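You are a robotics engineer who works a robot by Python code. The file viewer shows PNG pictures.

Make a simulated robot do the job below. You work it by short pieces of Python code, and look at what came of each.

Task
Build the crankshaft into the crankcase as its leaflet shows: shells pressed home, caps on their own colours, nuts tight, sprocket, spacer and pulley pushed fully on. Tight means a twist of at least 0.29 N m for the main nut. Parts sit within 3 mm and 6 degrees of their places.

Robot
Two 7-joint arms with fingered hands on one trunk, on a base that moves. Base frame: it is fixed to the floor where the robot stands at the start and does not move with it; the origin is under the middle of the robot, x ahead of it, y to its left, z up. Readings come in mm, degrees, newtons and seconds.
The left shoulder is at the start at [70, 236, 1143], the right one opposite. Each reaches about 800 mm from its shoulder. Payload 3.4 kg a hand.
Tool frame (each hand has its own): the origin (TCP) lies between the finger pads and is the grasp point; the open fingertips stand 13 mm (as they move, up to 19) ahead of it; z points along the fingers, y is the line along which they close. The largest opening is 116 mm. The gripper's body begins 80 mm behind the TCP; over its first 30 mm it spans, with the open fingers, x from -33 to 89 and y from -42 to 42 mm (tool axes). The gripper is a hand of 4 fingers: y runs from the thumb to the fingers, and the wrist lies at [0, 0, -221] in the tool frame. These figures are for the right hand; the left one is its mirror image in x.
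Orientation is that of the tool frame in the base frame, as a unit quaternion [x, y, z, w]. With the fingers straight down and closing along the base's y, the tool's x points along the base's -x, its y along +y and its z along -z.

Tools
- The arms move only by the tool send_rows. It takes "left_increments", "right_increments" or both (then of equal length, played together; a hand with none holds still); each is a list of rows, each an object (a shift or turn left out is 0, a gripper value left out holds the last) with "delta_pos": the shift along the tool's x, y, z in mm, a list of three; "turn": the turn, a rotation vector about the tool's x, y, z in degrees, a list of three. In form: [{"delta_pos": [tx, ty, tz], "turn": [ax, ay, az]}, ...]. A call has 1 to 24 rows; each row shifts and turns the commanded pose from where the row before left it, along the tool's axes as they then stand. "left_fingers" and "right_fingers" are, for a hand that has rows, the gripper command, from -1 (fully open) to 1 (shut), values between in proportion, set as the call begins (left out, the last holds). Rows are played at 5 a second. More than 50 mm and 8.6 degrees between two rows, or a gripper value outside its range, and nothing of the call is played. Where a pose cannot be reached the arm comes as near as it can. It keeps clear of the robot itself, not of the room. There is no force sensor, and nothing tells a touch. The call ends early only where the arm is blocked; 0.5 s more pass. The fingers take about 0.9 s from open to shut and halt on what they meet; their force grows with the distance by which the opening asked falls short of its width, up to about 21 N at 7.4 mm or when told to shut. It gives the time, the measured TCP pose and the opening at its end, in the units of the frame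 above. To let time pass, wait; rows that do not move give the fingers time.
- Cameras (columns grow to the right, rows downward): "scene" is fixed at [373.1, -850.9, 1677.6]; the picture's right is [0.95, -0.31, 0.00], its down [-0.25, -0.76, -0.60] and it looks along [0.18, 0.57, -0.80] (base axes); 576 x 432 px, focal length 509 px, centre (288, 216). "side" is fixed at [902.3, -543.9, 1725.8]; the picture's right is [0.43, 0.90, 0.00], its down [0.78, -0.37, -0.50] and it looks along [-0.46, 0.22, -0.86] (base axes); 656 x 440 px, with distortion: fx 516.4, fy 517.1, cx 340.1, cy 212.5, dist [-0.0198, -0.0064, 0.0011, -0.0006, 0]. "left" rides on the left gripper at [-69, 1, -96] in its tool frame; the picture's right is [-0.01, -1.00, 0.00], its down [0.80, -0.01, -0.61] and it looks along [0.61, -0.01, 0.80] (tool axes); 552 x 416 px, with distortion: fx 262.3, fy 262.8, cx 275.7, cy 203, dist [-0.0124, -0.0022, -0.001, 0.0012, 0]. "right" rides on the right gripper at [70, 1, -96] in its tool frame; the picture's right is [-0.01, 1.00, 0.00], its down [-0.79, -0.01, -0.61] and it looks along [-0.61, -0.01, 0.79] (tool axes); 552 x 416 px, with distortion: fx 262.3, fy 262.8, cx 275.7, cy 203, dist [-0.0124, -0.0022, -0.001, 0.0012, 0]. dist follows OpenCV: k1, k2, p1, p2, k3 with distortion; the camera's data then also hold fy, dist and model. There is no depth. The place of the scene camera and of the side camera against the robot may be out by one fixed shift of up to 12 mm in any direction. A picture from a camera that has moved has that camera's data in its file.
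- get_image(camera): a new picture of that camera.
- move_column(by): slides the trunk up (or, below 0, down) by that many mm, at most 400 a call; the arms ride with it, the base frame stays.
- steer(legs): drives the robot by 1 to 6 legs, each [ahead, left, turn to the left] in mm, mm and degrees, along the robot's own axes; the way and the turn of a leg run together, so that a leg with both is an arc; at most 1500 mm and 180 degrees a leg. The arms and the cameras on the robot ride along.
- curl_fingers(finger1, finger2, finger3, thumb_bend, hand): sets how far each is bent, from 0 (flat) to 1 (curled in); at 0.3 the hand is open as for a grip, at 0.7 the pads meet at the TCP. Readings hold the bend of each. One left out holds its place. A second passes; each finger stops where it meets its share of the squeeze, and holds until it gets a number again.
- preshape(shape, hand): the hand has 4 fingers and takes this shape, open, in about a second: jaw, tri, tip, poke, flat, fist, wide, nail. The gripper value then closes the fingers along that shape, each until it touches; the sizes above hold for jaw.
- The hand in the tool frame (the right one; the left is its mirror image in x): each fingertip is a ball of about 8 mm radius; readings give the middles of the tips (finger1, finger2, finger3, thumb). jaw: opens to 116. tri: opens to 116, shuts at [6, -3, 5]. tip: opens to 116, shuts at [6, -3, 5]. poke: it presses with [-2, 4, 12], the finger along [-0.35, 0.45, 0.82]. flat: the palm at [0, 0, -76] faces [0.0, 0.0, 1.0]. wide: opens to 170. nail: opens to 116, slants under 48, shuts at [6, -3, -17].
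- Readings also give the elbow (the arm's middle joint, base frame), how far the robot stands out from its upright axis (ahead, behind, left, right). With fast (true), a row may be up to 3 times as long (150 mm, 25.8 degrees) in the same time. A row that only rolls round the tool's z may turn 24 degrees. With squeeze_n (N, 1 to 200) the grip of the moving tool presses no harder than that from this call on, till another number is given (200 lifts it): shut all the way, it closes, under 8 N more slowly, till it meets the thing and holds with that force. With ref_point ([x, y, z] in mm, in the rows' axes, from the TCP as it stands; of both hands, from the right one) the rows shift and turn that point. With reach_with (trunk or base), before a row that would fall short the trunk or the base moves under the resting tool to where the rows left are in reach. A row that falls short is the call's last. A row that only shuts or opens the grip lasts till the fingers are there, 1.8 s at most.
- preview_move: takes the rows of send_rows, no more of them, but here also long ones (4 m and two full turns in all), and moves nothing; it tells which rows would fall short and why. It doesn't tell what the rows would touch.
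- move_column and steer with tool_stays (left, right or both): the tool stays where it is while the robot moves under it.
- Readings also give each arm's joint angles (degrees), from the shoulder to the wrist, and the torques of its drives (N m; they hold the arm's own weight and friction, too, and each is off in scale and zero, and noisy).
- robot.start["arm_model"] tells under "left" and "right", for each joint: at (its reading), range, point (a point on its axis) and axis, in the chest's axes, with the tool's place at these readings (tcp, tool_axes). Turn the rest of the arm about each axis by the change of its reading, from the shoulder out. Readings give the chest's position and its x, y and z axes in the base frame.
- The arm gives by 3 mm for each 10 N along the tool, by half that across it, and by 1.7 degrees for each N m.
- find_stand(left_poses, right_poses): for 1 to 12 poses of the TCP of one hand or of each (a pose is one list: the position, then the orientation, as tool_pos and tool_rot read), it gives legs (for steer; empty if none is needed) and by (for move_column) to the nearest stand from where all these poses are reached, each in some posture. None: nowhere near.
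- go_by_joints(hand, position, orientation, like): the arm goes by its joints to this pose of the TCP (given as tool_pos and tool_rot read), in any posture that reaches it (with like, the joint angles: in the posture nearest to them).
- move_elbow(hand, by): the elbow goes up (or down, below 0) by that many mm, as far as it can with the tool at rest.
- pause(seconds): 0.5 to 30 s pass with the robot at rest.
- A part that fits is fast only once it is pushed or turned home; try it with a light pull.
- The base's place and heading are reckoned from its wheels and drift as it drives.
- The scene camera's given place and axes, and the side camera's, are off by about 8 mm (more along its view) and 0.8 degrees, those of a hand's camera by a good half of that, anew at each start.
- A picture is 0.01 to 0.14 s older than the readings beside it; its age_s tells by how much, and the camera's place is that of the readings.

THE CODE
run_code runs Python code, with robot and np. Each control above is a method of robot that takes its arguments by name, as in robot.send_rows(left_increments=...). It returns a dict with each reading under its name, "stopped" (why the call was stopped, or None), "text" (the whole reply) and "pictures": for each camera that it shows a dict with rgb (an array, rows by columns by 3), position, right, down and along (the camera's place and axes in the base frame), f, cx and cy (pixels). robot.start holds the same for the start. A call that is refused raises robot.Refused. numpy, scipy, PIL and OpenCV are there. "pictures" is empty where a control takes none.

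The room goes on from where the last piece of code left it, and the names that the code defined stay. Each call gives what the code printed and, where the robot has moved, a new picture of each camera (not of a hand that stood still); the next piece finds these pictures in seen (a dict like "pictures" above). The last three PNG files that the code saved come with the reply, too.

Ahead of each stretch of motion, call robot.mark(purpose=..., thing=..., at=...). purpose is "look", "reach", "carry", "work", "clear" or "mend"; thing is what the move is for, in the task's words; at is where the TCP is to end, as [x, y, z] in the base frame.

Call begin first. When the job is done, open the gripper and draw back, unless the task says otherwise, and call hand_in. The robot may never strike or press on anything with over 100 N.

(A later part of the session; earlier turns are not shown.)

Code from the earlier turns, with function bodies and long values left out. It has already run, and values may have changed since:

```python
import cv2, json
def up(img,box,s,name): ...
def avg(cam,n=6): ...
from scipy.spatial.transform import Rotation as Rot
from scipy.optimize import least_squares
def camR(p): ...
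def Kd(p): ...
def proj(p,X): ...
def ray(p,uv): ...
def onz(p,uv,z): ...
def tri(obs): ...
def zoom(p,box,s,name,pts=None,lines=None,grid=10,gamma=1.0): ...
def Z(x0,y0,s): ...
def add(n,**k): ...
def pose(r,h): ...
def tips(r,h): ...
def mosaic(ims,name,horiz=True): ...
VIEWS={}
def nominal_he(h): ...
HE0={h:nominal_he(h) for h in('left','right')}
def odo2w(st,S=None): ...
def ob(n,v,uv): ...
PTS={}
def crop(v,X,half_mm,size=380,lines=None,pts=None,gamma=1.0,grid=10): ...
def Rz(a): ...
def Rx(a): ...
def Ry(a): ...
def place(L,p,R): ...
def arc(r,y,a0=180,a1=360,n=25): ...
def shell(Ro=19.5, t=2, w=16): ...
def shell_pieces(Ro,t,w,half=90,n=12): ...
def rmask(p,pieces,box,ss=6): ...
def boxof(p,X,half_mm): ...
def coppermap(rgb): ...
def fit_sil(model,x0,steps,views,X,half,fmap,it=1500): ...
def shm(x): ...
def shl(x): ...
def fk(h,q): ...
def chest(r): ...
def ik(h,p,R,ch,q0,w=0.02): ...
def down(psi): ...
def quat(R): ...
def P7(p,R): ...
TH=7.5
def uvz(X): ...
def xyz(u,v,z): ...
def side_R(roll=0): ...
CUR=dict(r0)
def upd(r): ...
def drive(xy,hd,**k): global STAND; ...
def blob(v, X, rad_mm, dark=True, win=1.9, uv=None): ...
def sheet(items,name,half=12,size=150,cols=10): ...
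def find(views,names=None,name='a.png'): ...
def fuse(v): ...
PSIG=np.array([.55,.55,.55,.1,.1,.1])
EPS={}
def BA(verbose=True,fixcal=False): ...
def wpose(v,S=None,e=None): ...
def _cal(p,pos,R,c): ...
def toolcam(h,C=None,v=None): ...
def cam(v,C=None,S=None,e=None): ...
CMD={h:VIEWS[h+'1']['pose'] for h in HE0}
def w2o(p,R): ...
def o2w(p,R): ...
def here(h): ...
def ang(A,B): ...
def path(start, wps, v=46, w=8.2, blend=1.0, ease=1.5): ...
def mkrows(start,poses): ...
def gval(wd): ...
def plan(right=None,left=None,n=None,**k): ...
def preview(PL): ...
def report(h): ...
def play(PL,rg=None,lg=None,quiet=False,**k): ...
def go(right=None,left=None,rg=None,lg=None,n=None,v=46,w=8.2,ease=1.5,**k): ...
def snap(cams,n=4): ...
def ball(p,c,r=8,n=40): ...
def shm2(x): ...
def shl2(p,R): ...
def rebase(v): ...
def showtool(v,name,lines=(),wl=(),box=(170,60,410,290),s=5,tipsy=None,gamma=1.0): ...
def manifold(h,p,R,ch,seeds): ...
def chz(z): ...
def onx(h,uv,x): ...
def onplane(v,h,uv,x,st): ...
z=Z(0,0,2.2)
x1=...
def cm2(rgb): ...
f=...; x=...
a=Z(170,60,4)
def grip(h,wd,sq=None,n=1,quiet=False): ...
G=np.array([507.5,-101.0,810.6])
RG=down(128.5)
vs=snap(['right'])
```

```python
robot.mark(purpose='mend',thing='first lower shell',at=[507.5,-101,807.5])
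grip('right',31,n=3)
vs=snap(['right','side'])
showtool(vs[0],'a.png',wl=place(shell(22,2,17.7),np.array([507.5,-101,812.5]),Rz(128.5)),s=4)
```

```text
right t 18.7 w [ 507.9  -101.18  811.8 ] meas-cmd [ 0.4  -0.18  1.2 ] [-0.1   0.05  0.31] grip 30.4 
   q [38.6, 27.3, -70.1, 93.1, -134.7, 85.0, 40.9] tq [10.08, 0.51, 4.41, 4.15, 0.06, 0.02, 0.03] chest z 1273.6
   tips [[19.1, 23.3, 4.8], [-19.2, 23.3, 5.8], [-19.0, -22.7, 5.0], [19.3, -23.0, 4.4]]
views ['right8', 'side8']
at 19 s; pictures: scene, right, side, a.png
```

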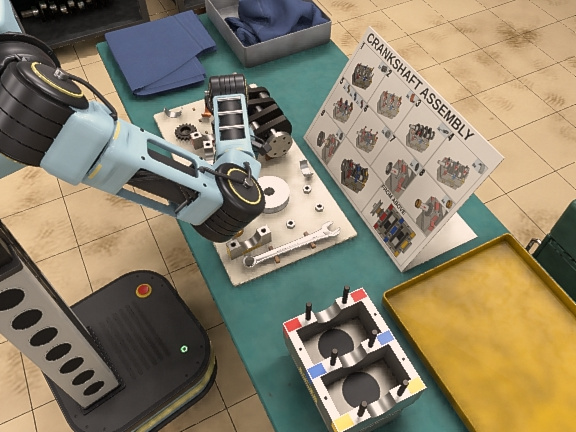

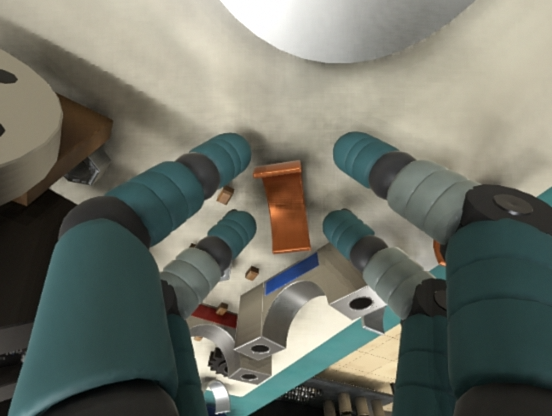

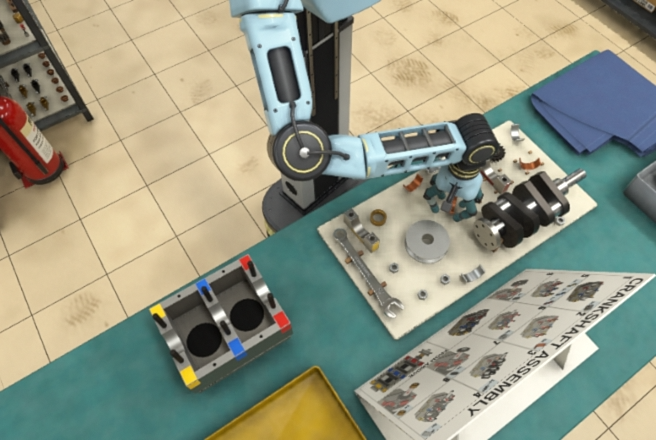

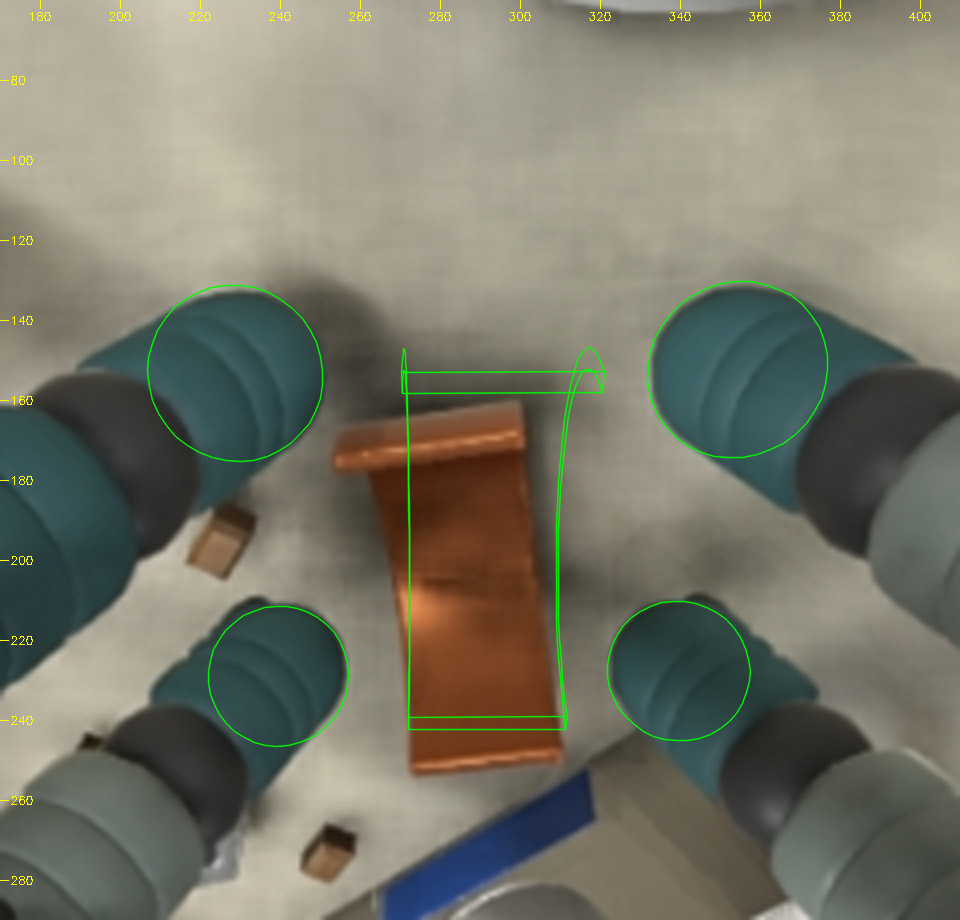

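```python
def fitshell(views,x0,fmap=cm2,z=812.4,half=27):
    y,f=fit_sil(lambda y:shm2([*y[:4],22,17.7,89.5,z]),x0,[2,2,4,4],views,np.r_[x0[:2],z-8],half,fmap); print('shell',y,round(f,1)); return y
def cm3(rgb):
    f=rgb.astype(float)+8; return np.clip(((f[...,0]-f[...,1])/(f[...,0]+f[...,1])-0.09)/0.1,0,1)
y=fitshell(['right8'],[503,-93,135,0],cm3)
y2,f=fit_sil(lambda y:shm2([*y[:4],22,17.7,89.5,y[4]]),[*y,812.4],[1,1,2,3,1],['right8'],np.r_[y[:2],805],27,cm3); print(y2,f)
showtool('right8','a.png',wl=place(shell(22,2,17.7),np.r_[y[:2],812.4],Rz(y[2])@Ry(y[3])),s=4)
print(PTS['peg2'],PTS['peg3'],wpose('right8')[0])
```

```text
shell [505.18 -93.27 137.28   0.66] 28.6
[505.25 -93.34 137.35   1.04 812.59] 33.35814860405715
[488.59 -81.14 795.29] [527.28 -75.58 795.28] [ 508.6  -100.39  811.97]
at 19 s; pictures: a.png
```

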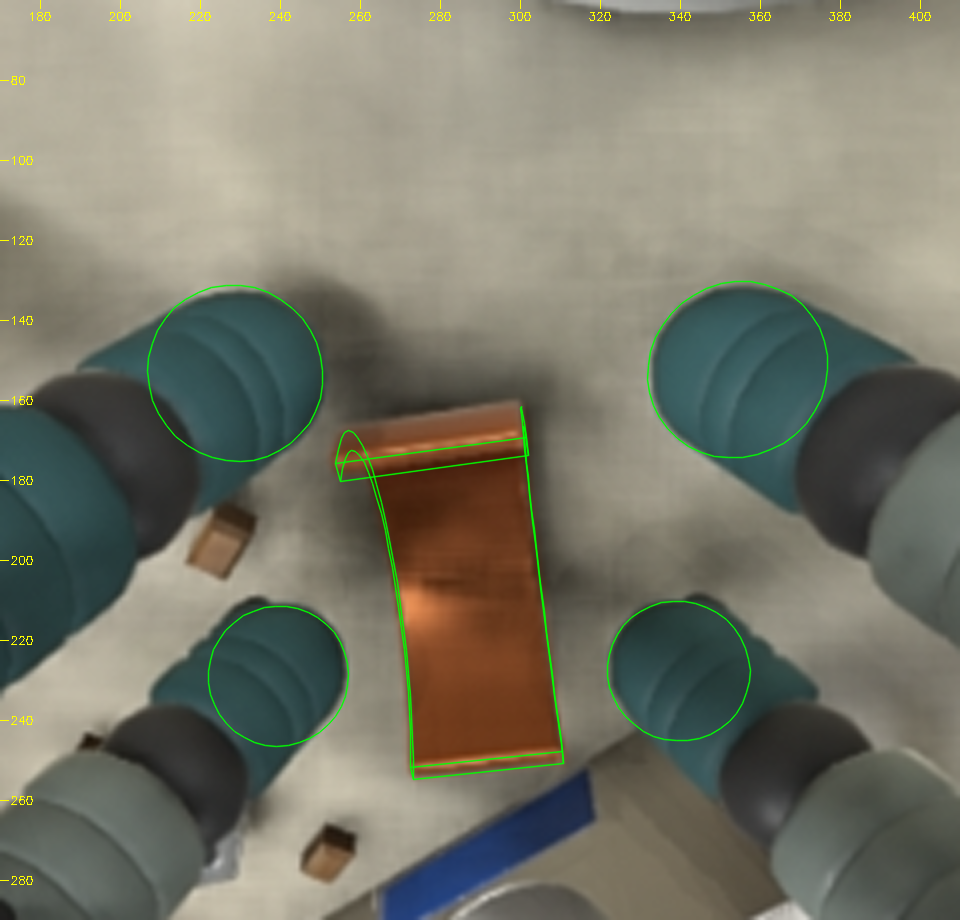

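```python
def rel(v,p,R):
    # target given in the world as seen from view v -> target that makes the same step from the commanded pose of that view
    tp,tR=wpose(v); cp,cR=o2w(*VIEWS[v]['cmd']); return cp+(np.array(p)-tp), R@tR.T@cR
Gp,GR=rel('right8',np.r_[y[:2],812.5-5],down(y[2]))
GR=down(np.degrees(np.arctan2(-GR[1,0],-GR[0,0])))
r=go(right=[(Gp,GR)],v=8,w=5,ease=1)
vs=snap(['right'])
y=fitshell(vs,y,cm3); tp,tR=wpose(vs[0]); print('shell in tool',tR.T@(np.r_[y[:2],812.4]-tp))
showtool(vs[0],'a.png',wl=place(shell(22,2,17.7),np.r_[y[:2],812.4],Rz(y[2])@Ry(y[3])),s=4)
```

```text
right t 19.8 w [505.02 -94.97 806.9 ] meas-cmd [ 0.94 -1.08  0.77] [0.   0.   0.03] grip 30.4 
   q [39.7, 26.3, -72.1, 91.9, -134.2, 83.7, 33.8] tq [9.59, 0.69, 4.12, 4.23, -0.06, -0.05, -0.02] chest z 1273.6
views ['right9']
shell [506.   -93.46 137.8    0.63] 32.7
shell in tool [-0.21 -0.21 -4.78]
at 20 s; pictures: scene, right, side, a.png
```

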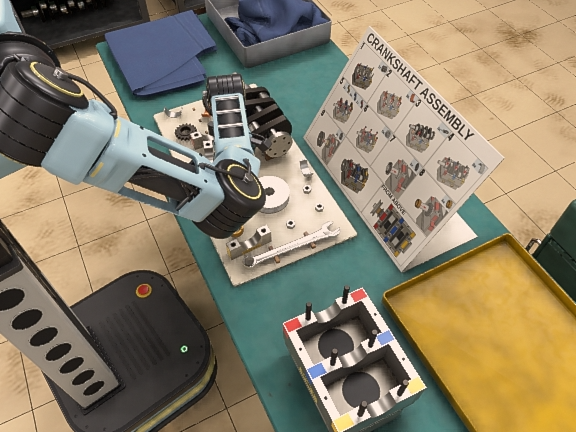

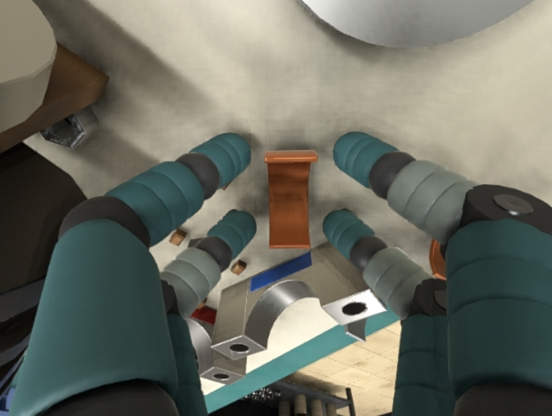

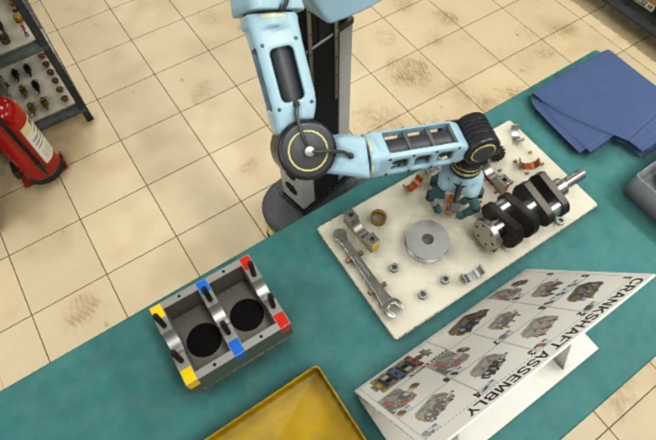

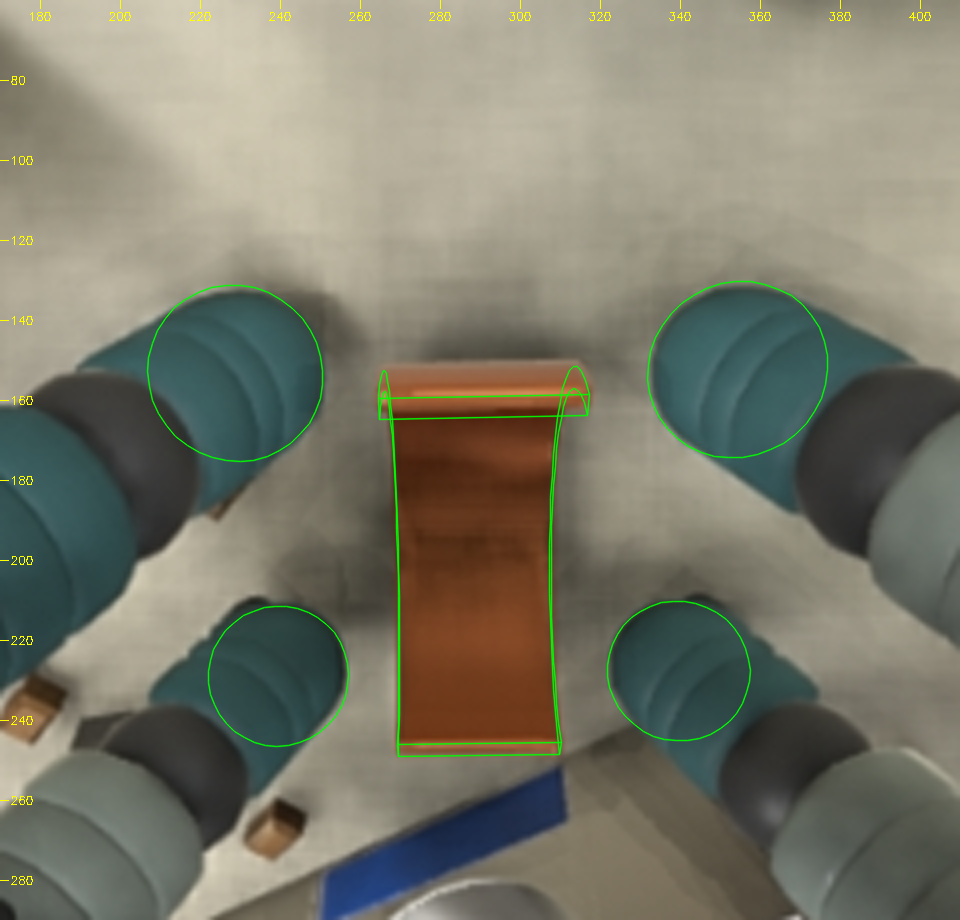

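```python
grip('right',13,sq=3,n=2)
vs=snap(['right'])
showtool(vs[0],'a.png',lines=place(shell(22,2,17.7),np.array([0,0,-4.8]),np.diag([-1.,1,-1])),s=4)
```

```text
right t 21.0 w [504.92 -95.07 806.8 ] meas-cmd [ 0.84 -1.18  0.67] [0.15 0.06 0.03] grip 16.7 
   q [39.6, 26.4, -72.1, 92.0, -134.2, 83.6, 33.7] tq [10.1, 0.07, 4.39, 4.1, 0.02, 0.01, 0.02] chest z 1273.6
   tips [[19.0, 16.2, 4.4], [-19.3, 15.7, 3.6], [-19.8, -14.7, 3.9], [18.6, -15.0, 3.7]]
views ['right10']
at 21 s; pictures: scene, right, side, a.png
```

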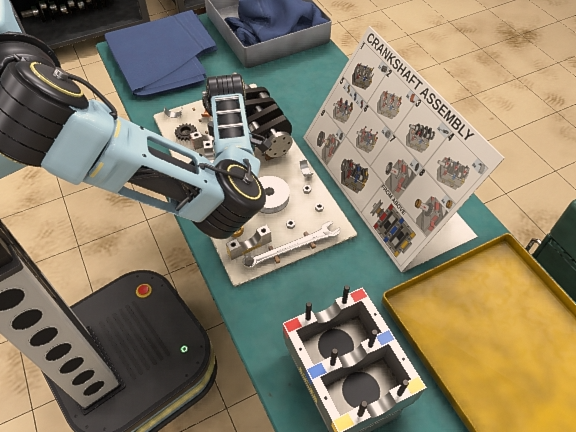

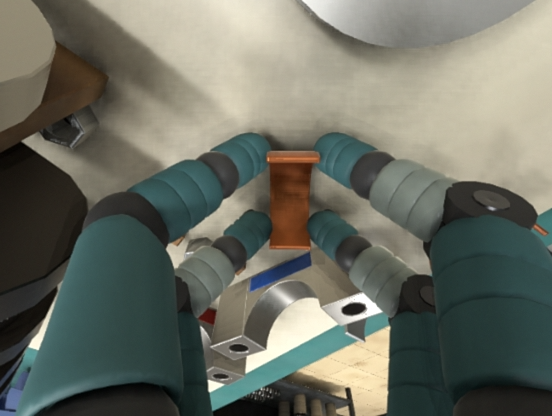

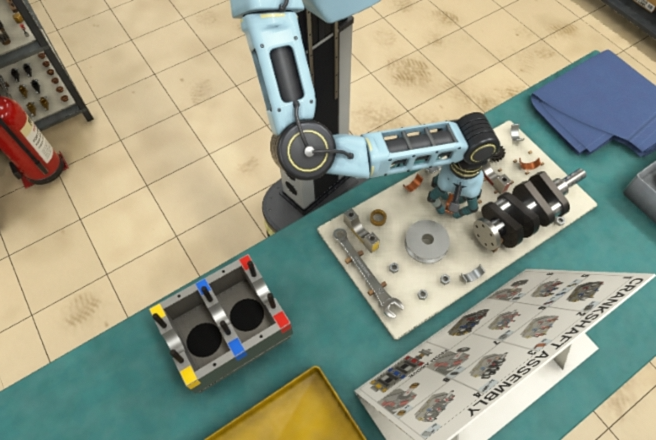

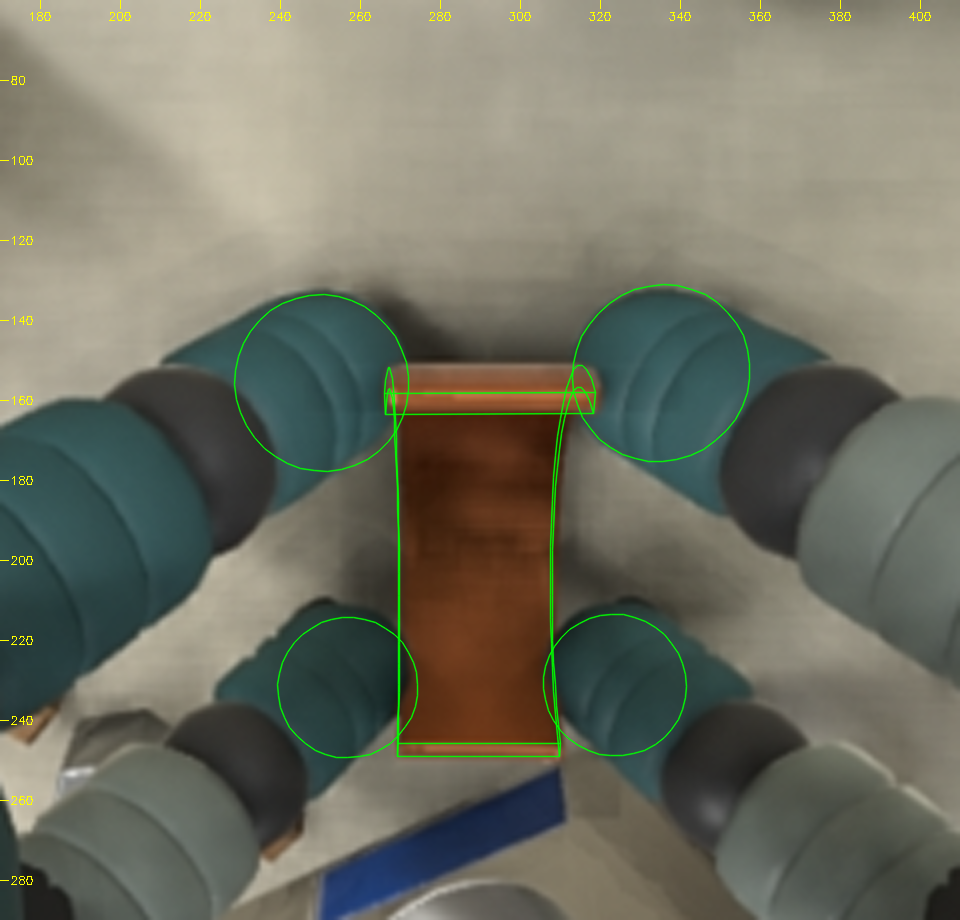

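```python
def sad(c): return (PTS['t'+c+'N']+PTS['t'+c+'F'])/2
ZD=np.mean([PTS[n][2] for n in('hNR','hFR','hNY','hFY')]); print(ZD,sad('R'),sad('B'),sad('Y'))
p0,R0=here('right'); S=sad('Y')
robot.mark(purpose='carry',thing='first lower shell',at=[S[0],S[1],ZD+6])
PL=plan(right=[(p0+[0,0,25],R0,18),(p0+[0,-10,100],down(132)),(np.array([520,-430,1010.]),down(55)),(np.r_[S[:2]+[0,25],1000],down(TH)),(np.r_[S[:2],975],down(TH),25)])
r=play(PL)
vs=snap(['right','scene','side'])
showtool(vs[0],'a.png',lines=place(shell(22,2,17.7),np.array([0,0,-4.8]),np.diag([-1.,1,-1])),s=2.4,box=(0,0,552,416))
```

```text
900.5797015679392 [ 555.83 -522.26  950.64] [ 566.85 -605.47  950.72] [ 577.63 -688.86  950.69]
right t 26.9 w [ 580.5  -691.22  975.3 ] meas-cmd [ 2.88 -2.35  0.3 ] [0.   0.   0.15] grip 18.5 
   q [26.0, 108.9, -62.8, 79.8, -63.9, 60.2, 71.3] tq [3.74, 13.17, 4.41, -1.95, 0.11, -0.03, 0.04] chest z 1272.8
views ['right11', 'scene11', 'side11']
at 27 s; pictures: scene, right, side, a.png
```

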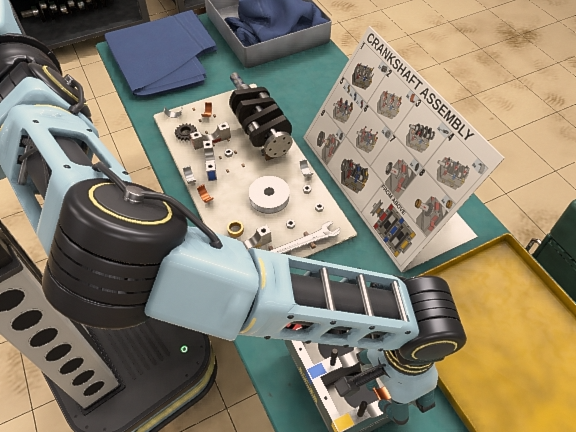

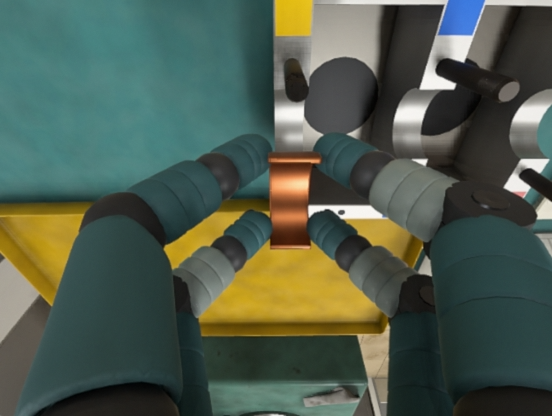

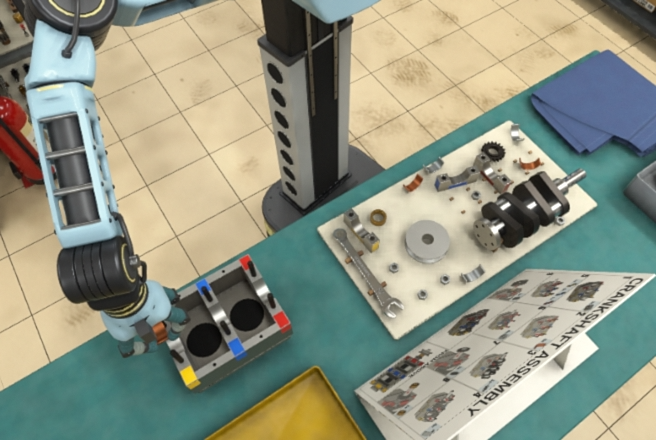

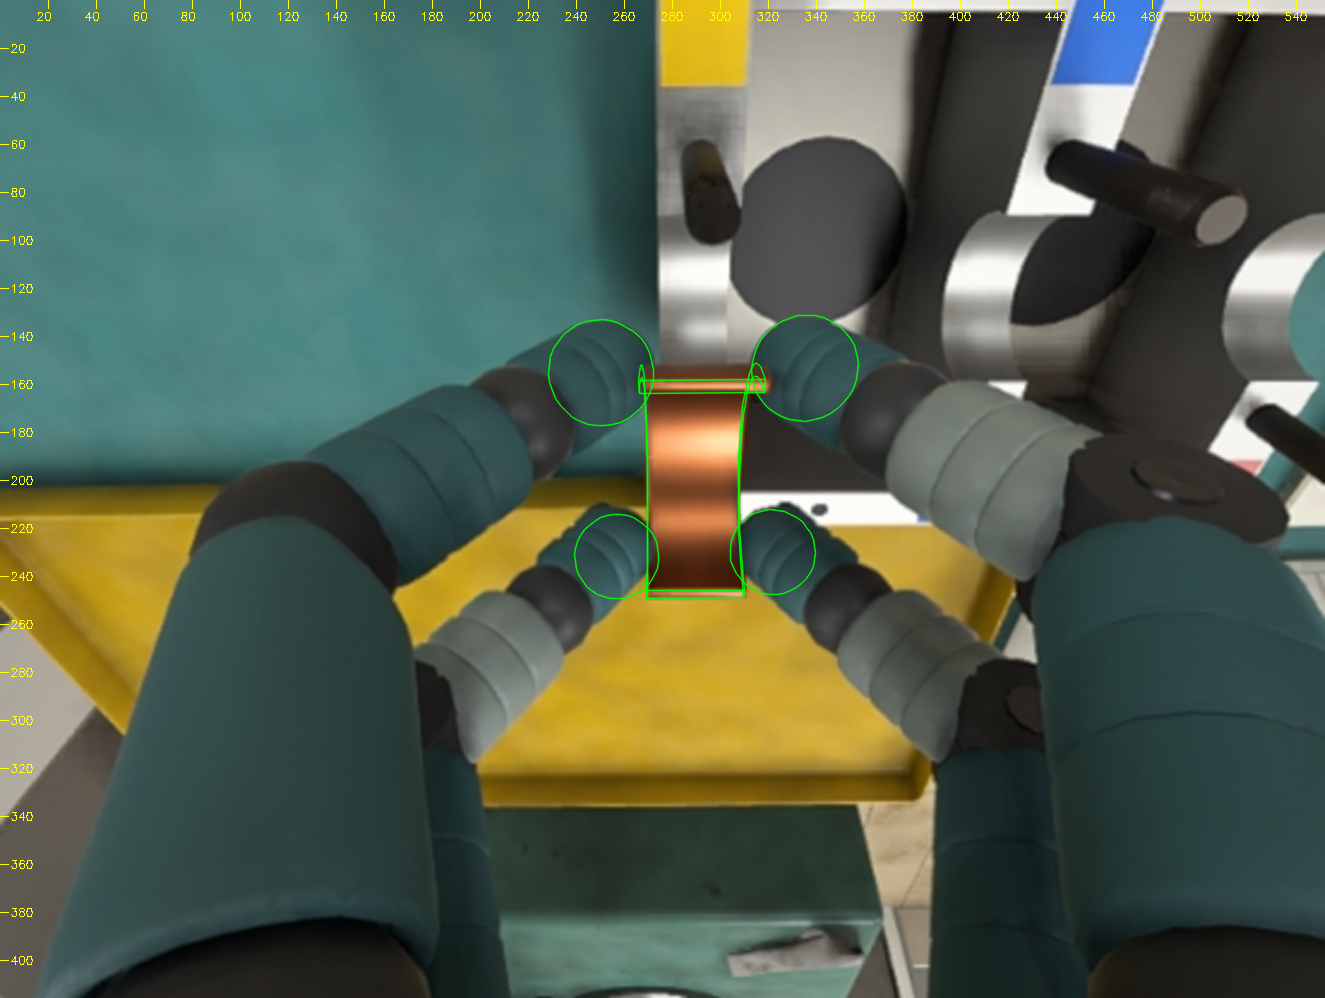

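```python
def circ(c,r,ax='z',n=25):
    t=np.linspace(0,2*np.pi,n); a,b={'z':(0,1),'y':(0,2),'x':(1,2)}[ax]; P=np.tile(np.array(c,float),(n,1)); P[:,a]+=r*np.cos(t); P[:,b]+=r*np.sin(t); return P
CD=dict(a=34.0,p=84.0,bw=9.75,R=22.0,hw=75.0,iw=62.5,sh=50.0,sr=4.0,pc=50.5)
CASE=np.r_[sad('B')[:2],ZD,TH]
def case_lines(D=None):
    D=D or CD; L=[]
    for k in(-1,0,1):
        y=k*D['p']
        for s in(-1,1):
            L.append(arc(D['R'],y+s*D['bw']))
            L.append(np.array([[s*D['R'],y-D['bw'],0],[s*D['R'],y+D['bw'],0]]))
            L.append(np.array([[s*D['pc'],y-D['bw'],0],[s*D['pc'],y+D['bw'],0]]))
            for t in(-1,1): L.append(np.array([[s*D['R'],y+t*D['bw'],0],[s*D['hw'],y+t*D['bw'],0]]))
            L.append(circ([s*D['a'],y,D['sh']],D['sr'])); L.append(circ([s*D['a'],y,0],D['sr']))
    for s in(-1,1):
        for x in(D['hw'],D['iw']): L.append(np.array([[s*x,-D['p']-D['bw'],0],[s*x,D['p']+D['bw'],0]]))
    return L
def dens(L,step=4):
    o=[]
    for l in L:
        l=np.array(l,float); o.append(np.concatenate([np.linspace(a,b,max(2,int(np.linalg.norm(b-a)/step)+1))[:-1] for a,b in zip(l[:-1],l[1:])]+[l[-1:]]))
    return o
def caseW(): return place(dens(case_lines()),CASE[:3],Rz(CASE[3]))
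def over(v,L,box,s,name=None,gamma=1.0,pts=None):
    p=cam(v); LL=[]
    for l in L:
        d=(l-p['position'])@p['along']; ok=d>0.45*np.linalg.norm(l-p['position'],axis=1)
        if ok.sum()>1: LL.append(proj(p,l[ok]))
    return zoom(p,box,s,name,lines=LL,gamma=gamma,grid=20,pts=None if pts is None else proj(p,pts))
over('right11',caseW(),(260,0,552,230),5,'a.png')
zoom(VIEWS['right11']['pic'],(260,0,552,230),5,'b.png',grid=20)
```

```text
at 27 s; pictures: a.png, b.png
```

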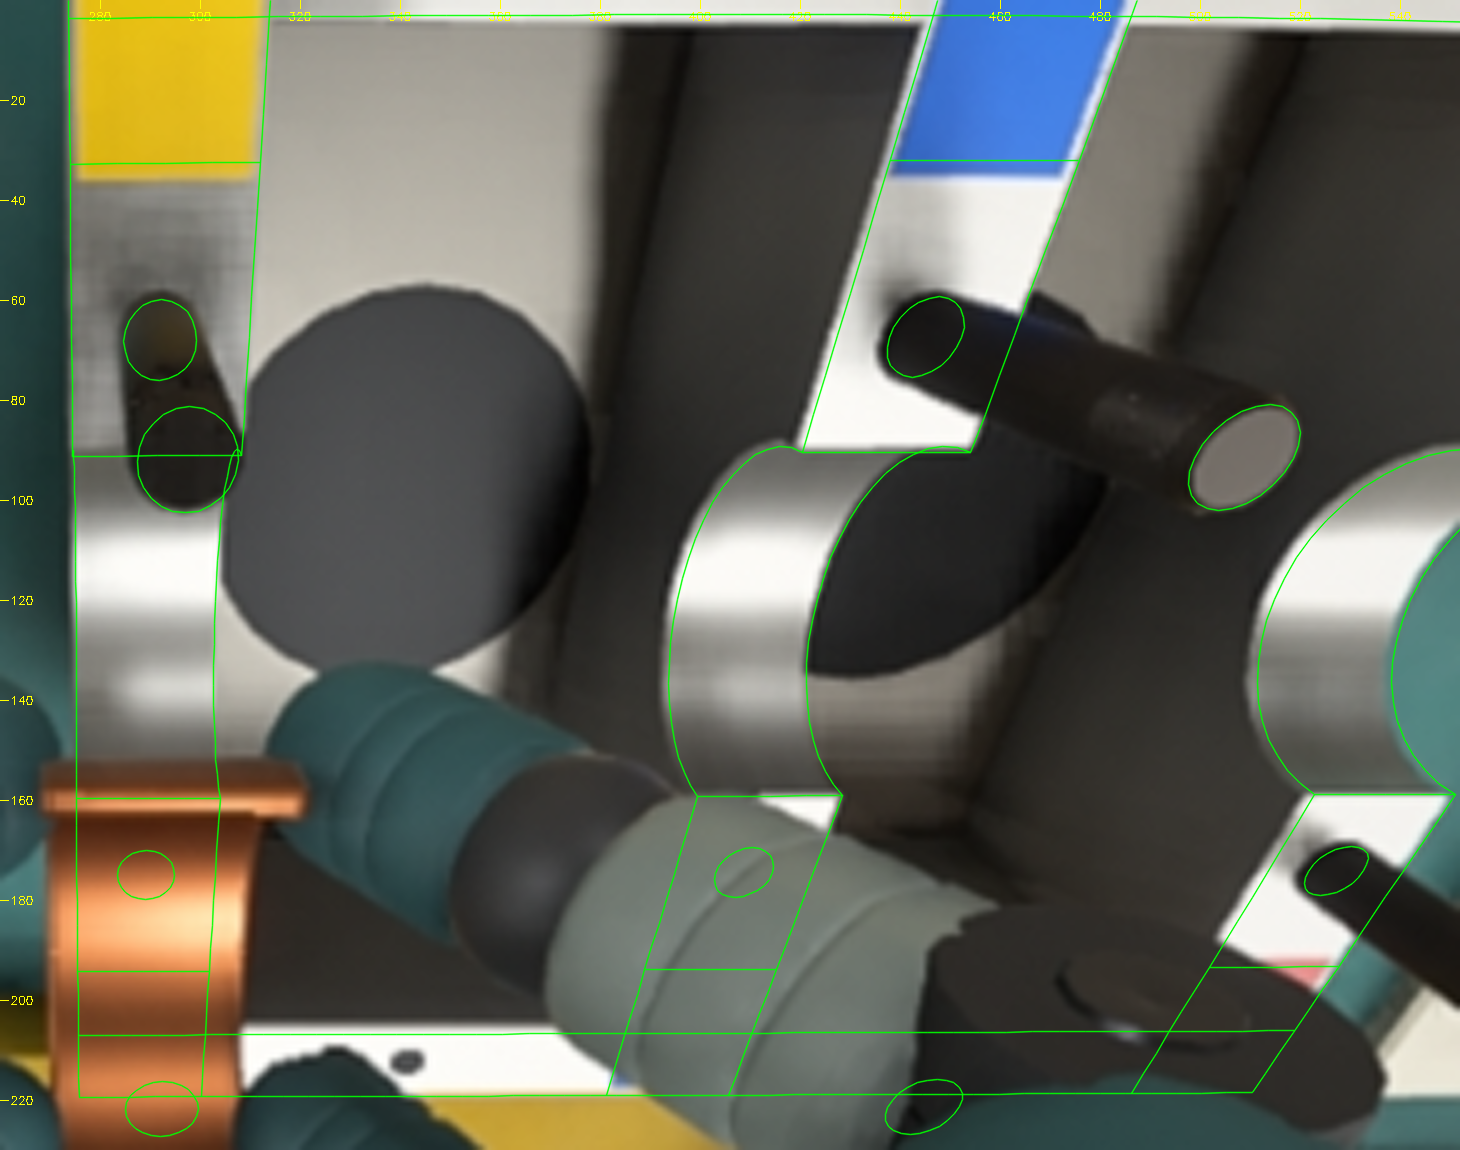

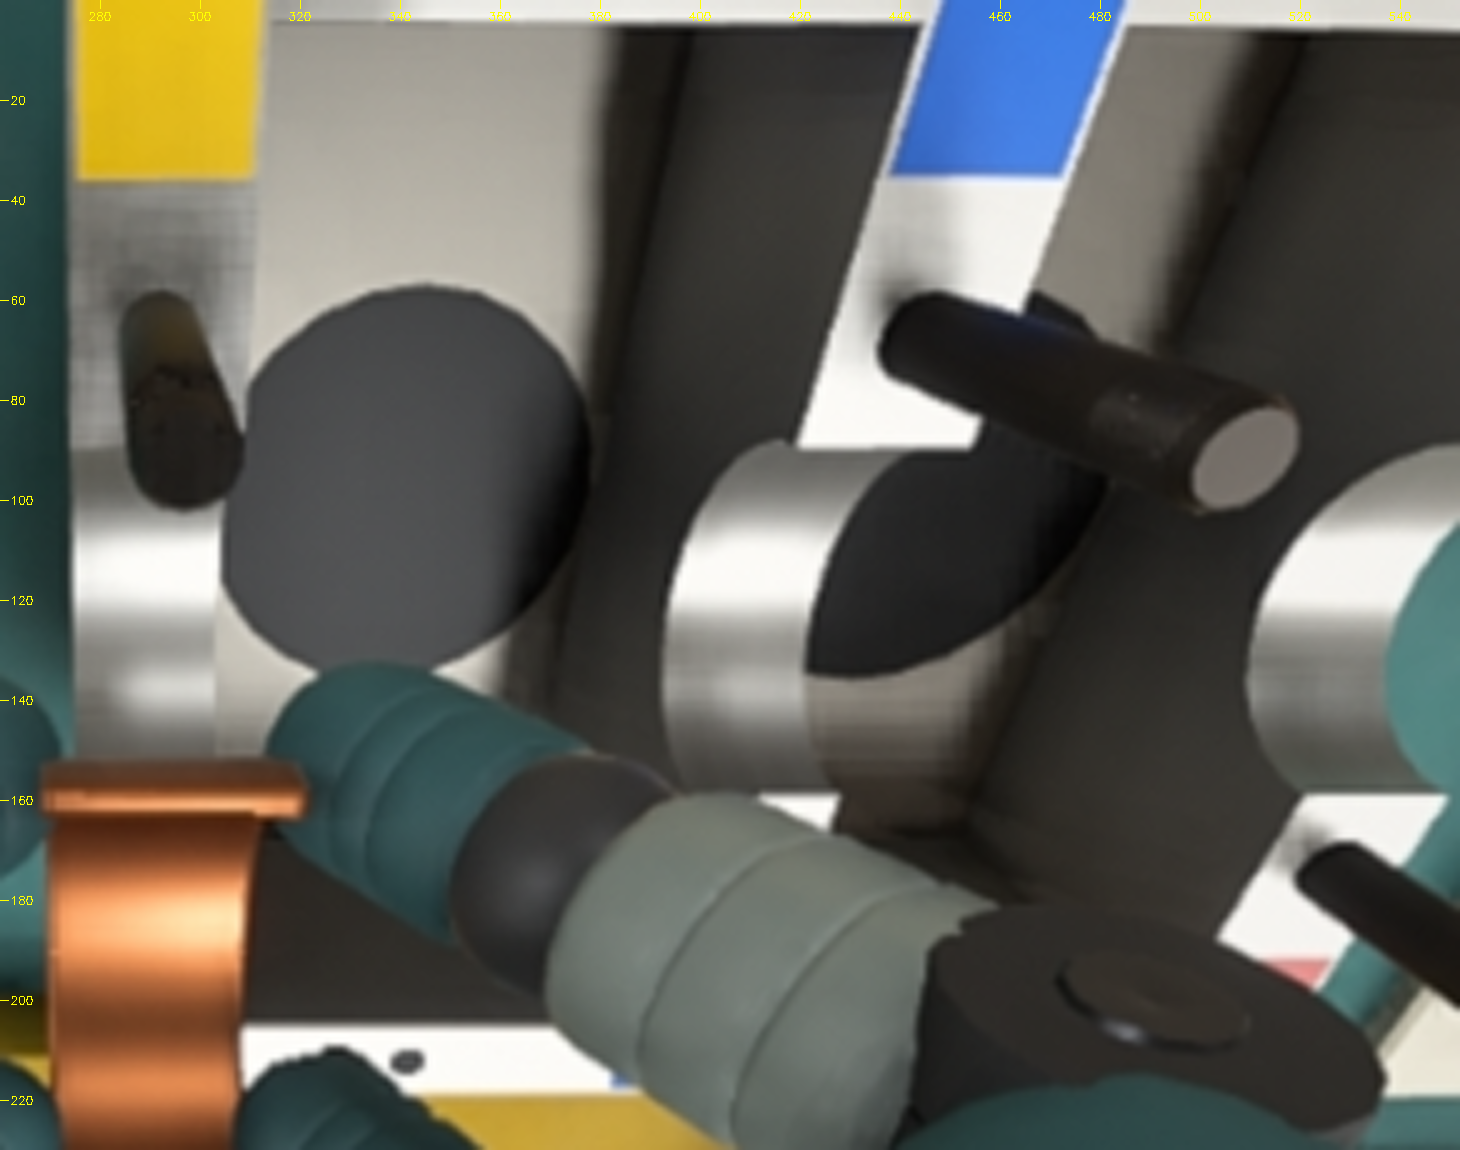

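```python
from scipy.ndimage import map_coordinates
def finger_chain(tip):
    s=np.sign(tip[1]) if abs(tip[1])>1e-6 else 1; B=np.array([24.,-82]); T=np.array([abs(tip[1]),tip[2]]); d=T-B; L=min(np.linalg.norm(d),99.9)
    a=np.arctan2(d[0],d[1])+np.arccos(L/100); Pp=B+50*np.array([np.sin(a),np.cos(a)]); D=Pp+(T-Pp)*0.66
    return [(np.array([tip[0],s*q[0],q[1]]),r) for q,r in((B,13),(Pp,12.5),(D,9.5),(T,8.3))]
def finger_mask(v,grow=3):
    h=VIEWS[v]['cam']; m=np.zeros(VIEWS[v]['pic']['rgb'].shape[:2],np.uint8)
    if h not in HE0: return m
    tc=toolcam(h,v=v)
    for tip in VIEWS[v]['tips']:
        ch=finger_chain(tip)
        for (a,ra),(b,rb) in zip(ch[:-1],ch[1:]):
            for s in np.linspace(0,1,8):
                c=a+(b-a)*s; P=ball(tc,c,ra+(rb-ra)*s+0.7,16)
                if ((P-tc['position'])@tc['along']).min()<8: continue
                u=proj(dict(tc,dist=np.zeros(5)),P); cv2.fillConvexPoly(m,cv2.convexHull(np.clip(u,-3000,3000).astype(np.int32)),255)
    m[350:]=255
    return cv2.dilate(m,np.ones((2*grow+1,2*grow+1),np.uint8))
def hullmask(p,pieces,m,grow=3):
    t=np.zeros_like(m)
    for P in pieces:
        if ((P-p['position'])@p['along']).min()<10: continue
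        cv2.fillConvexPoly(t,cv2.convexHull(np.clip(proj(dict(p,dist=np.zeros(5)),P),-3000,3000).astype(np.int32)),255)
    return m|cv2.dilate(t,np.ones((2*grow+1,2*grow+1),np.uint8))
def samples(L):
    P=np.concatenate([(l[1:]+l[:-1])/2 for l in L]); D=np.concatenate([l[1:]-l[:-1] for l in L]); return P,D/np.linalg.norm(D,axis=1,keepdims=True)
def search(p,P,D,mask=None,rng=3.0,thr=10,gamma=1.0):
    img=p['rgb'].astype(float); H,W=img.shape[:2]
    if gamma!=1: img=255*(img/255)**gamma
    dep=(P-p['position'])@p['along']; ok=dep>0.5*np.linalg.norm(P-p['position'],axis=1)
    u=proj(p,P); t=proj(p,P+0.2*D)-u; tn=np.linalg.norm(t,axis=1); t/=tn[:,None]+1e-9; n=np.c_[-t[:,1],t[:,0]]
    ok&=(u[:,0]>3)&(u[:,0]<W-3)&(u[:,1]>3)&(u[:,1]<H-3)
    if mask is not None: ok[ok]&=mask[u[ok,1].astype(int),u[ok,0].astype(int)]==0
    idx=np.where(ok)[0]; s=np.arange(-rng-.5,rng+.51,0.25)
    if not len(idx): return idx,np.zeros((0,2)),np.zeros((0,2))
    prof=0
    for o in(-1,0,1):
        q=u[idx,None]+s[None,:,None]*n[idx,None]+o*t[idx,None]-0.5
        prof=prof+np.stack([map_coordinates(img[...,c],[q[...,1],q[...,0]],order=3,mode='nearest') for c in range(3)],-1)/3
    g=np.linalg.norm(prof[:,4:]-prof[:,:-4],axis=2)/np.sqrt(3); sc=s[2:-2]
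    k=(g*np.exp(-sc**2/(2*(1.2*rng)**2))).argmax(1); k=g.shape[1]*0+k
    good=(k>0)&(k<len(sc)-1)&(g[np.arange(len(k)),k]>thr); kk=np.clip(k,1,len(sc)-2); I=np.arange(len(k))
    a,b,c=g[I,kk-1],g[I,kk],g[I,kk+1]; off=np.clip(0.5*(a-c)/(a-2*b+c-1e-9),-1.5,1.5)*0.25+sc[kk]
    return idx[good],(u[idx]+off[:,None]*n[idx])[good],n[idx][good]
def case_edges(D=None):
    D=D or CD; L=[]; N=lambda a,b,n:np.linspace(np.array(a,float),np.array(b,float),n)
    for k in(-1,0,1):
        y=k*D['p']
        for s in(-1,1):
            L.append(arc(D['R'],y+s*D['bw'],195,345,9))
            L.append(N([s*D['R'],y-7,0],[s*D['R'],y+7,0],5)); L.append(N([s*D['pc'],y-7,0],[s*D['pc'],y+7,0],5))
            for t in(-1,1): L.append(N([s*(D['R']+2),y+t*D['bw'],0],[s*(D['pc']-1),y+t*D['bw'],0],7))
    for s in(-1,1):
        for t in(-1,1):
            for x in(D['hw'],D['iw']): L.append(N([s*x,t*13,0],[s*x,t*(D['p']-13),0],11))
    return L
def stud_pieces(C=None):
    C=CASE if C is None else C
    return place([np.r_[circ([s*CD['a'],k*CD['p'],0],4.5,n=9),circ([s*CD['a'],k*CD['p'],50],4.5,n=9)] for s in(-1,1) for k in(-1,0,1)],C[:3],Rz(C[3]))
CD.update(bw=10,p=83.7,pc=49.5,iw=62,sr=4.3)
MASKS={}
def fitcase(views,free=(),pose_=False,extra=None,rng=(3,2,1.5)):
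    keys=list(free); hv=[v for v in views if VIEWS[v]['cam'] in HE0]
    for v in views:
        m=hullmask(cam(v),stud_pieces(),finger_mask(v),2)
        if extra and v in extra: m=hullmask(cam(v),extra[v],m)
        if v not in MASKS or extra and v in extra: MASKS[v]=m
    for rg in rng:
        P,D=samples(place(case_edges(),CASE[:3],Rz(CASE[3]))); M={v:search(cam(v),P,D,MASKS[v],rg) for v in views}
        def un(x):
            Dd=dict(CD); Dd.update(zip(keys,x[:len(keys)])); return Dd,(x[len(keys):len(keys)+4] if pose_ else CASE),x[len(keys)+4*pose_:].reshape(-1,6)
        def res(x):
            Dd,C,E=un(x); P,_=samples(place(case_edges(Dd),C[:3],Rz(C[3]))); o=[]
            for v,(i,u,n) in M.items(): o.append(((proj(cam(v,e=E[hv.index(v)] if v in hv else None),P[i])-u)*n).sum(1)/0.6)
            return np.concatenate(o+[(E/PSIG).ravel()])
        s=least_squares(res,np.r_[[CD[k] for k in keys],CASE if pose_ else [],np.concatenate([EPS.get(v,np.zeros(6)) for v in hv]+[np.zeros(0)])],loss='cauchy',f_scale=1.0)
        Dd,C,E=un(s.x); CD.update(Dd); CASE[:]=C; EPS.update(zip(hv,E))
    o=0
    for v,(i,u,n) in M.items(): print(v,len(i),'med px %.2f'%(np.median(np.abs(s.fun[o:o+len(i)]))*0.6 if len(i) else -1),EPS.get(v)); o+=len(i)
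def held(v,pieces,p,R):
    tp,tR=wpose(v); return place(place(pieces,np.array(p,float),R),tp,tR)
FLIP=np.diag([-1.,1,-1])
fitcase(['right11','right1','right0','scene0','side0'],free=['p','bw','R','hw','iw','pc'],pose_=True,extra={'right11':held('right11',shell_pieces(22,2,17.7),[0,0,-4.8],FLIP)})
print(CD,CASE)
def C(x,y,z): return CASE[:3]+Rz(CASE[3])@np.array([x,y,z],float)
def inC(X): return Rz(CASE[3]).T@(np.array(X)-CASE[:3])
print([inC(PTS[n]) for n in('tRN','tRF','tBN','tBF','tYN','tYF')])
tp,tR=wpose('right11'); print('tool in case',inC(tp),Rot.from_matrix(tR@down(CASE[3]).T).as_rotvec(degrees=True),'cmd',inC(here('right')[0]))
```

```text
right11 102 med px 0.18 [-0.08 -0.87  0.61  0.06  0.02  0.04]
right1 177 med px 0.08 [ 0.16 -0.57 -0.3  -0.03 -0.03 -0.11]
right0 129 med px 0.12 [-0.92  0.39  0.05  0.03 -0.05  0.04]
scene0 204 med px 0.14 None
side0 195 med px 0.09 None
{'a': 34.0, 'p': np.float64(84.20750300593875), 'bw': np.float64(10.220523238099767), 'R': np.float64(22.463774644767085), 'hw': np.float64(75.76847595496776), 'iw': np.float64(61.86694584257457), 'sh': 50.0, 'sr': 4.3, 'pc': np.float64(49.169190836554534)} [ 566.77 -606.08  900.06    7.4 ]
[array([-33.66,  84.49,  50.61]), array([33.55, 84.56, 50.54]), array([-33.68,   0.57,  50.69]), array([33.99,  0.62, 50.61]), array([-33.83, -83.57,  50.64]), array([ 34.04, -83.41,  50.6 ])]
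tool in case [  1.57 -87.16  76.39] [0.03 0.04 0.28] cmd [  0.11 -83.49  74.94]
at 27 s; pictures: none, as the robot has not moved
```

```python
TH=CASE[3]; U=Rz(TH)[:,0]; V=Rz(TH)[:,1]; ZD=CASE[2]
def yawof(R): return np.degrees(np.arctan2(-R[1,0],-R[0,0]))
p,R=rel('right11',C(-0.2,-84.7,20),down(TH))
p0,_=here('right')
r=go(right=[(np.r_[p[:2],p0[2]-12],R),(p,R)],v=20,ease=1.5)
vs=snap(['right'])
v=vs[0]; fitcase([v],extra={v:held(v,shell_pieces(22,2,17.7),[0,0,-4.8],FLIP)})
def tic(v):
    tp,tR=wpose(v); print('tool in case',inC(tp),Rot.from_matrix(tR@down(TH).T).as_rotvec(degrees=True),'cmd',inC(o2w(*VIEWS[v]['cmd'])[0]))
tic(v)
over(v,caseW()+held(v,shell(22,2,17.7),[0,0,-4.8],FLIP),(160,0,460,280),3.5,'a.png')
```

```text
right t 28.3 w [ 575.92 -686.6   921.5 ] meas-cmd [0.36 0.05 2.89] [ 0.14  0.16 -0.14] grip 18.5 
   q [23.6, 103.1, -65.7, 77.4, -64.8, 54.0, 72.1] tq [3.16, 12.97, 4.12, -1.73, -0.03, -0.05, 0.06] chest z 1272.8
views ['right12']
right12 53 med px 0.26 [ 0.08 -1.47  0.08  0.02 -0.05  0.03]
tool in case [ -1.03 -82.77  22.03] [ 0.1   0.09 -0.26] cmd [ -1.66 -81.03  18.55]
at 28 s; pictures: scene, right, side, a.png
```

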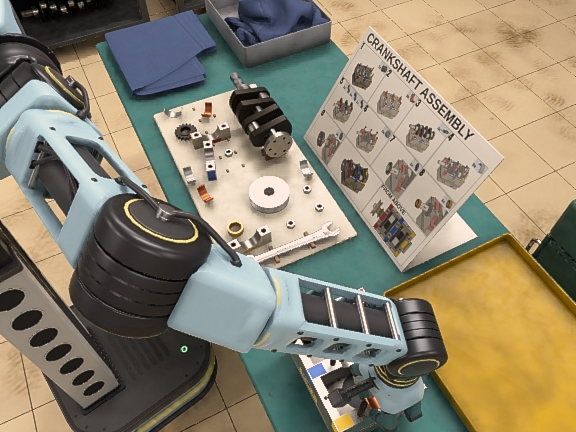

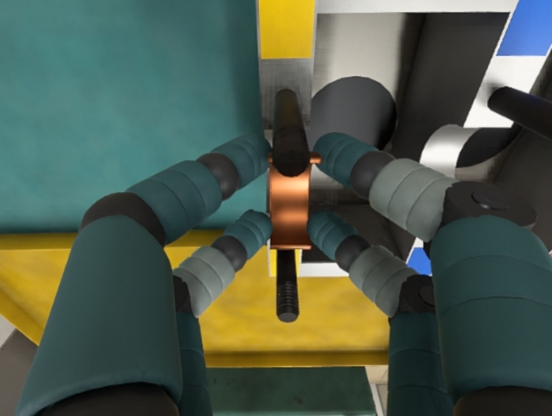

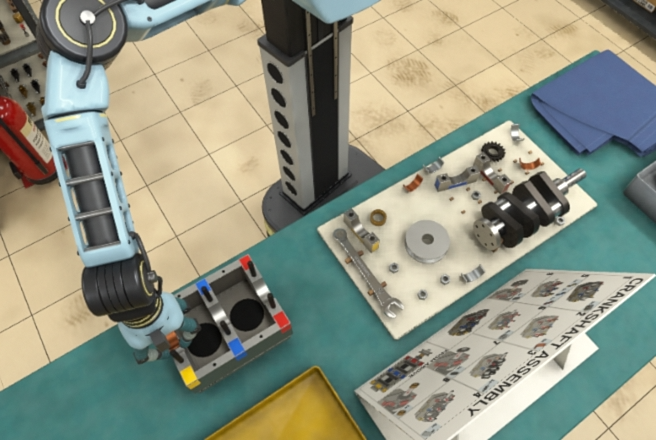

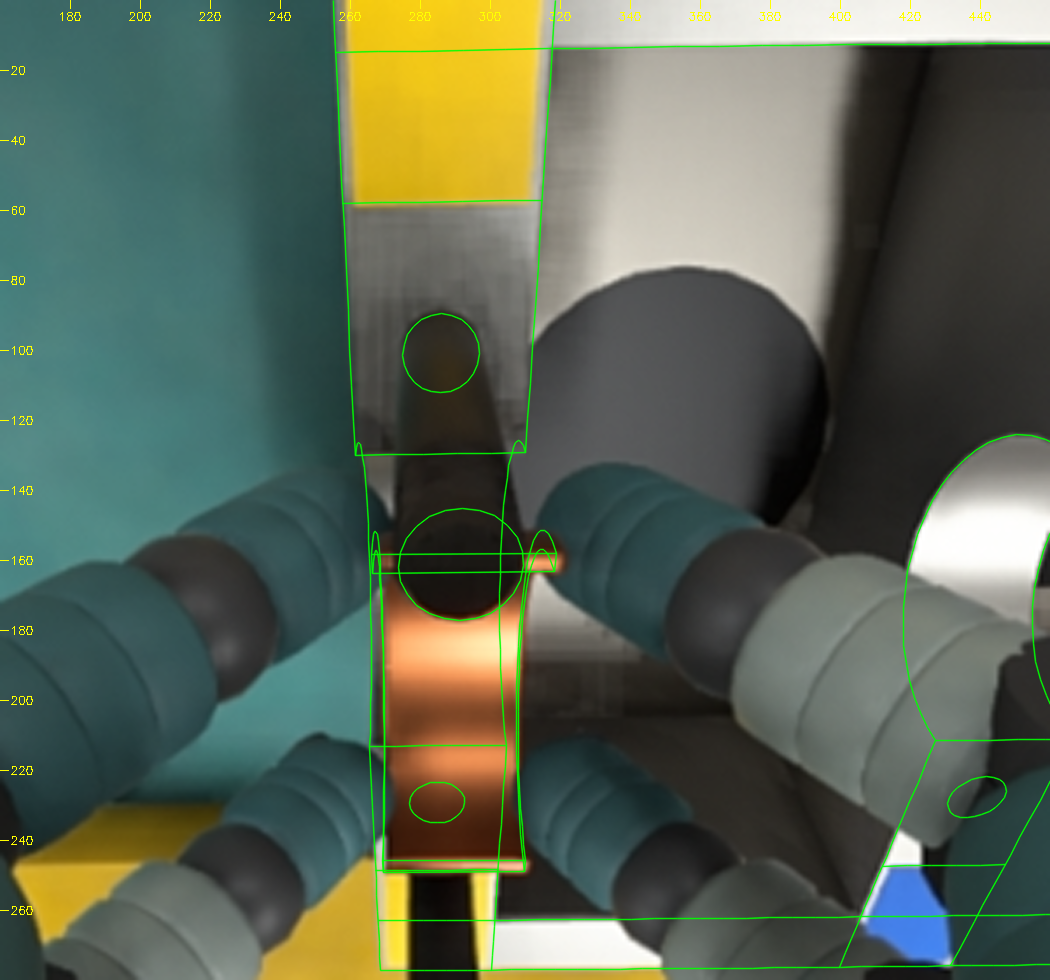

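```python
p,R=rel('right12',C(-0.2,-84.6,9.0),down(TH))
p0,_=here('right')
r=go(right=[(np.r_[p[:2],p0[2]-5],R),(p,R)],v=8,ease=1)
vs=snap(['right'])
v=vs[0]; fitcase([v],extra={v:held(v,shell_pieces(22,2,17.7),[0,0,-4.8],FLIP)})
tic(v)
over(v,caseW()+held(v,shell(22,2,17.7),[0,0,-4.8],FLIP),(200,40,400,290),4,'a.png')
```

```text
right t 29.2 w [ 577.01 -687.9   906.1 ] meas-cmd [0.39 0.45 0.52] [ 0.24  0.25 -0.4 ] grip 18.6 
   q [23.0, 100.9, -66.1, 75.3, -65.0, 53.0, 71.5] tq [3.31, 12.86, 3.93, -1.65, -0.02, -0.03, 0.05] chest z 1272.8
views ['right13']
right13 51 med px 0.33 [ 0.13 -1.78  0.93  0.03 -0.05  0.04]
tool in case [ -0.6  -84.26   7.56] [ 0.1   0.13 -0.27] cmd [ -0.83 -82.86   5.52]
at 29 s; pictures: scene, right, side, a.png
```

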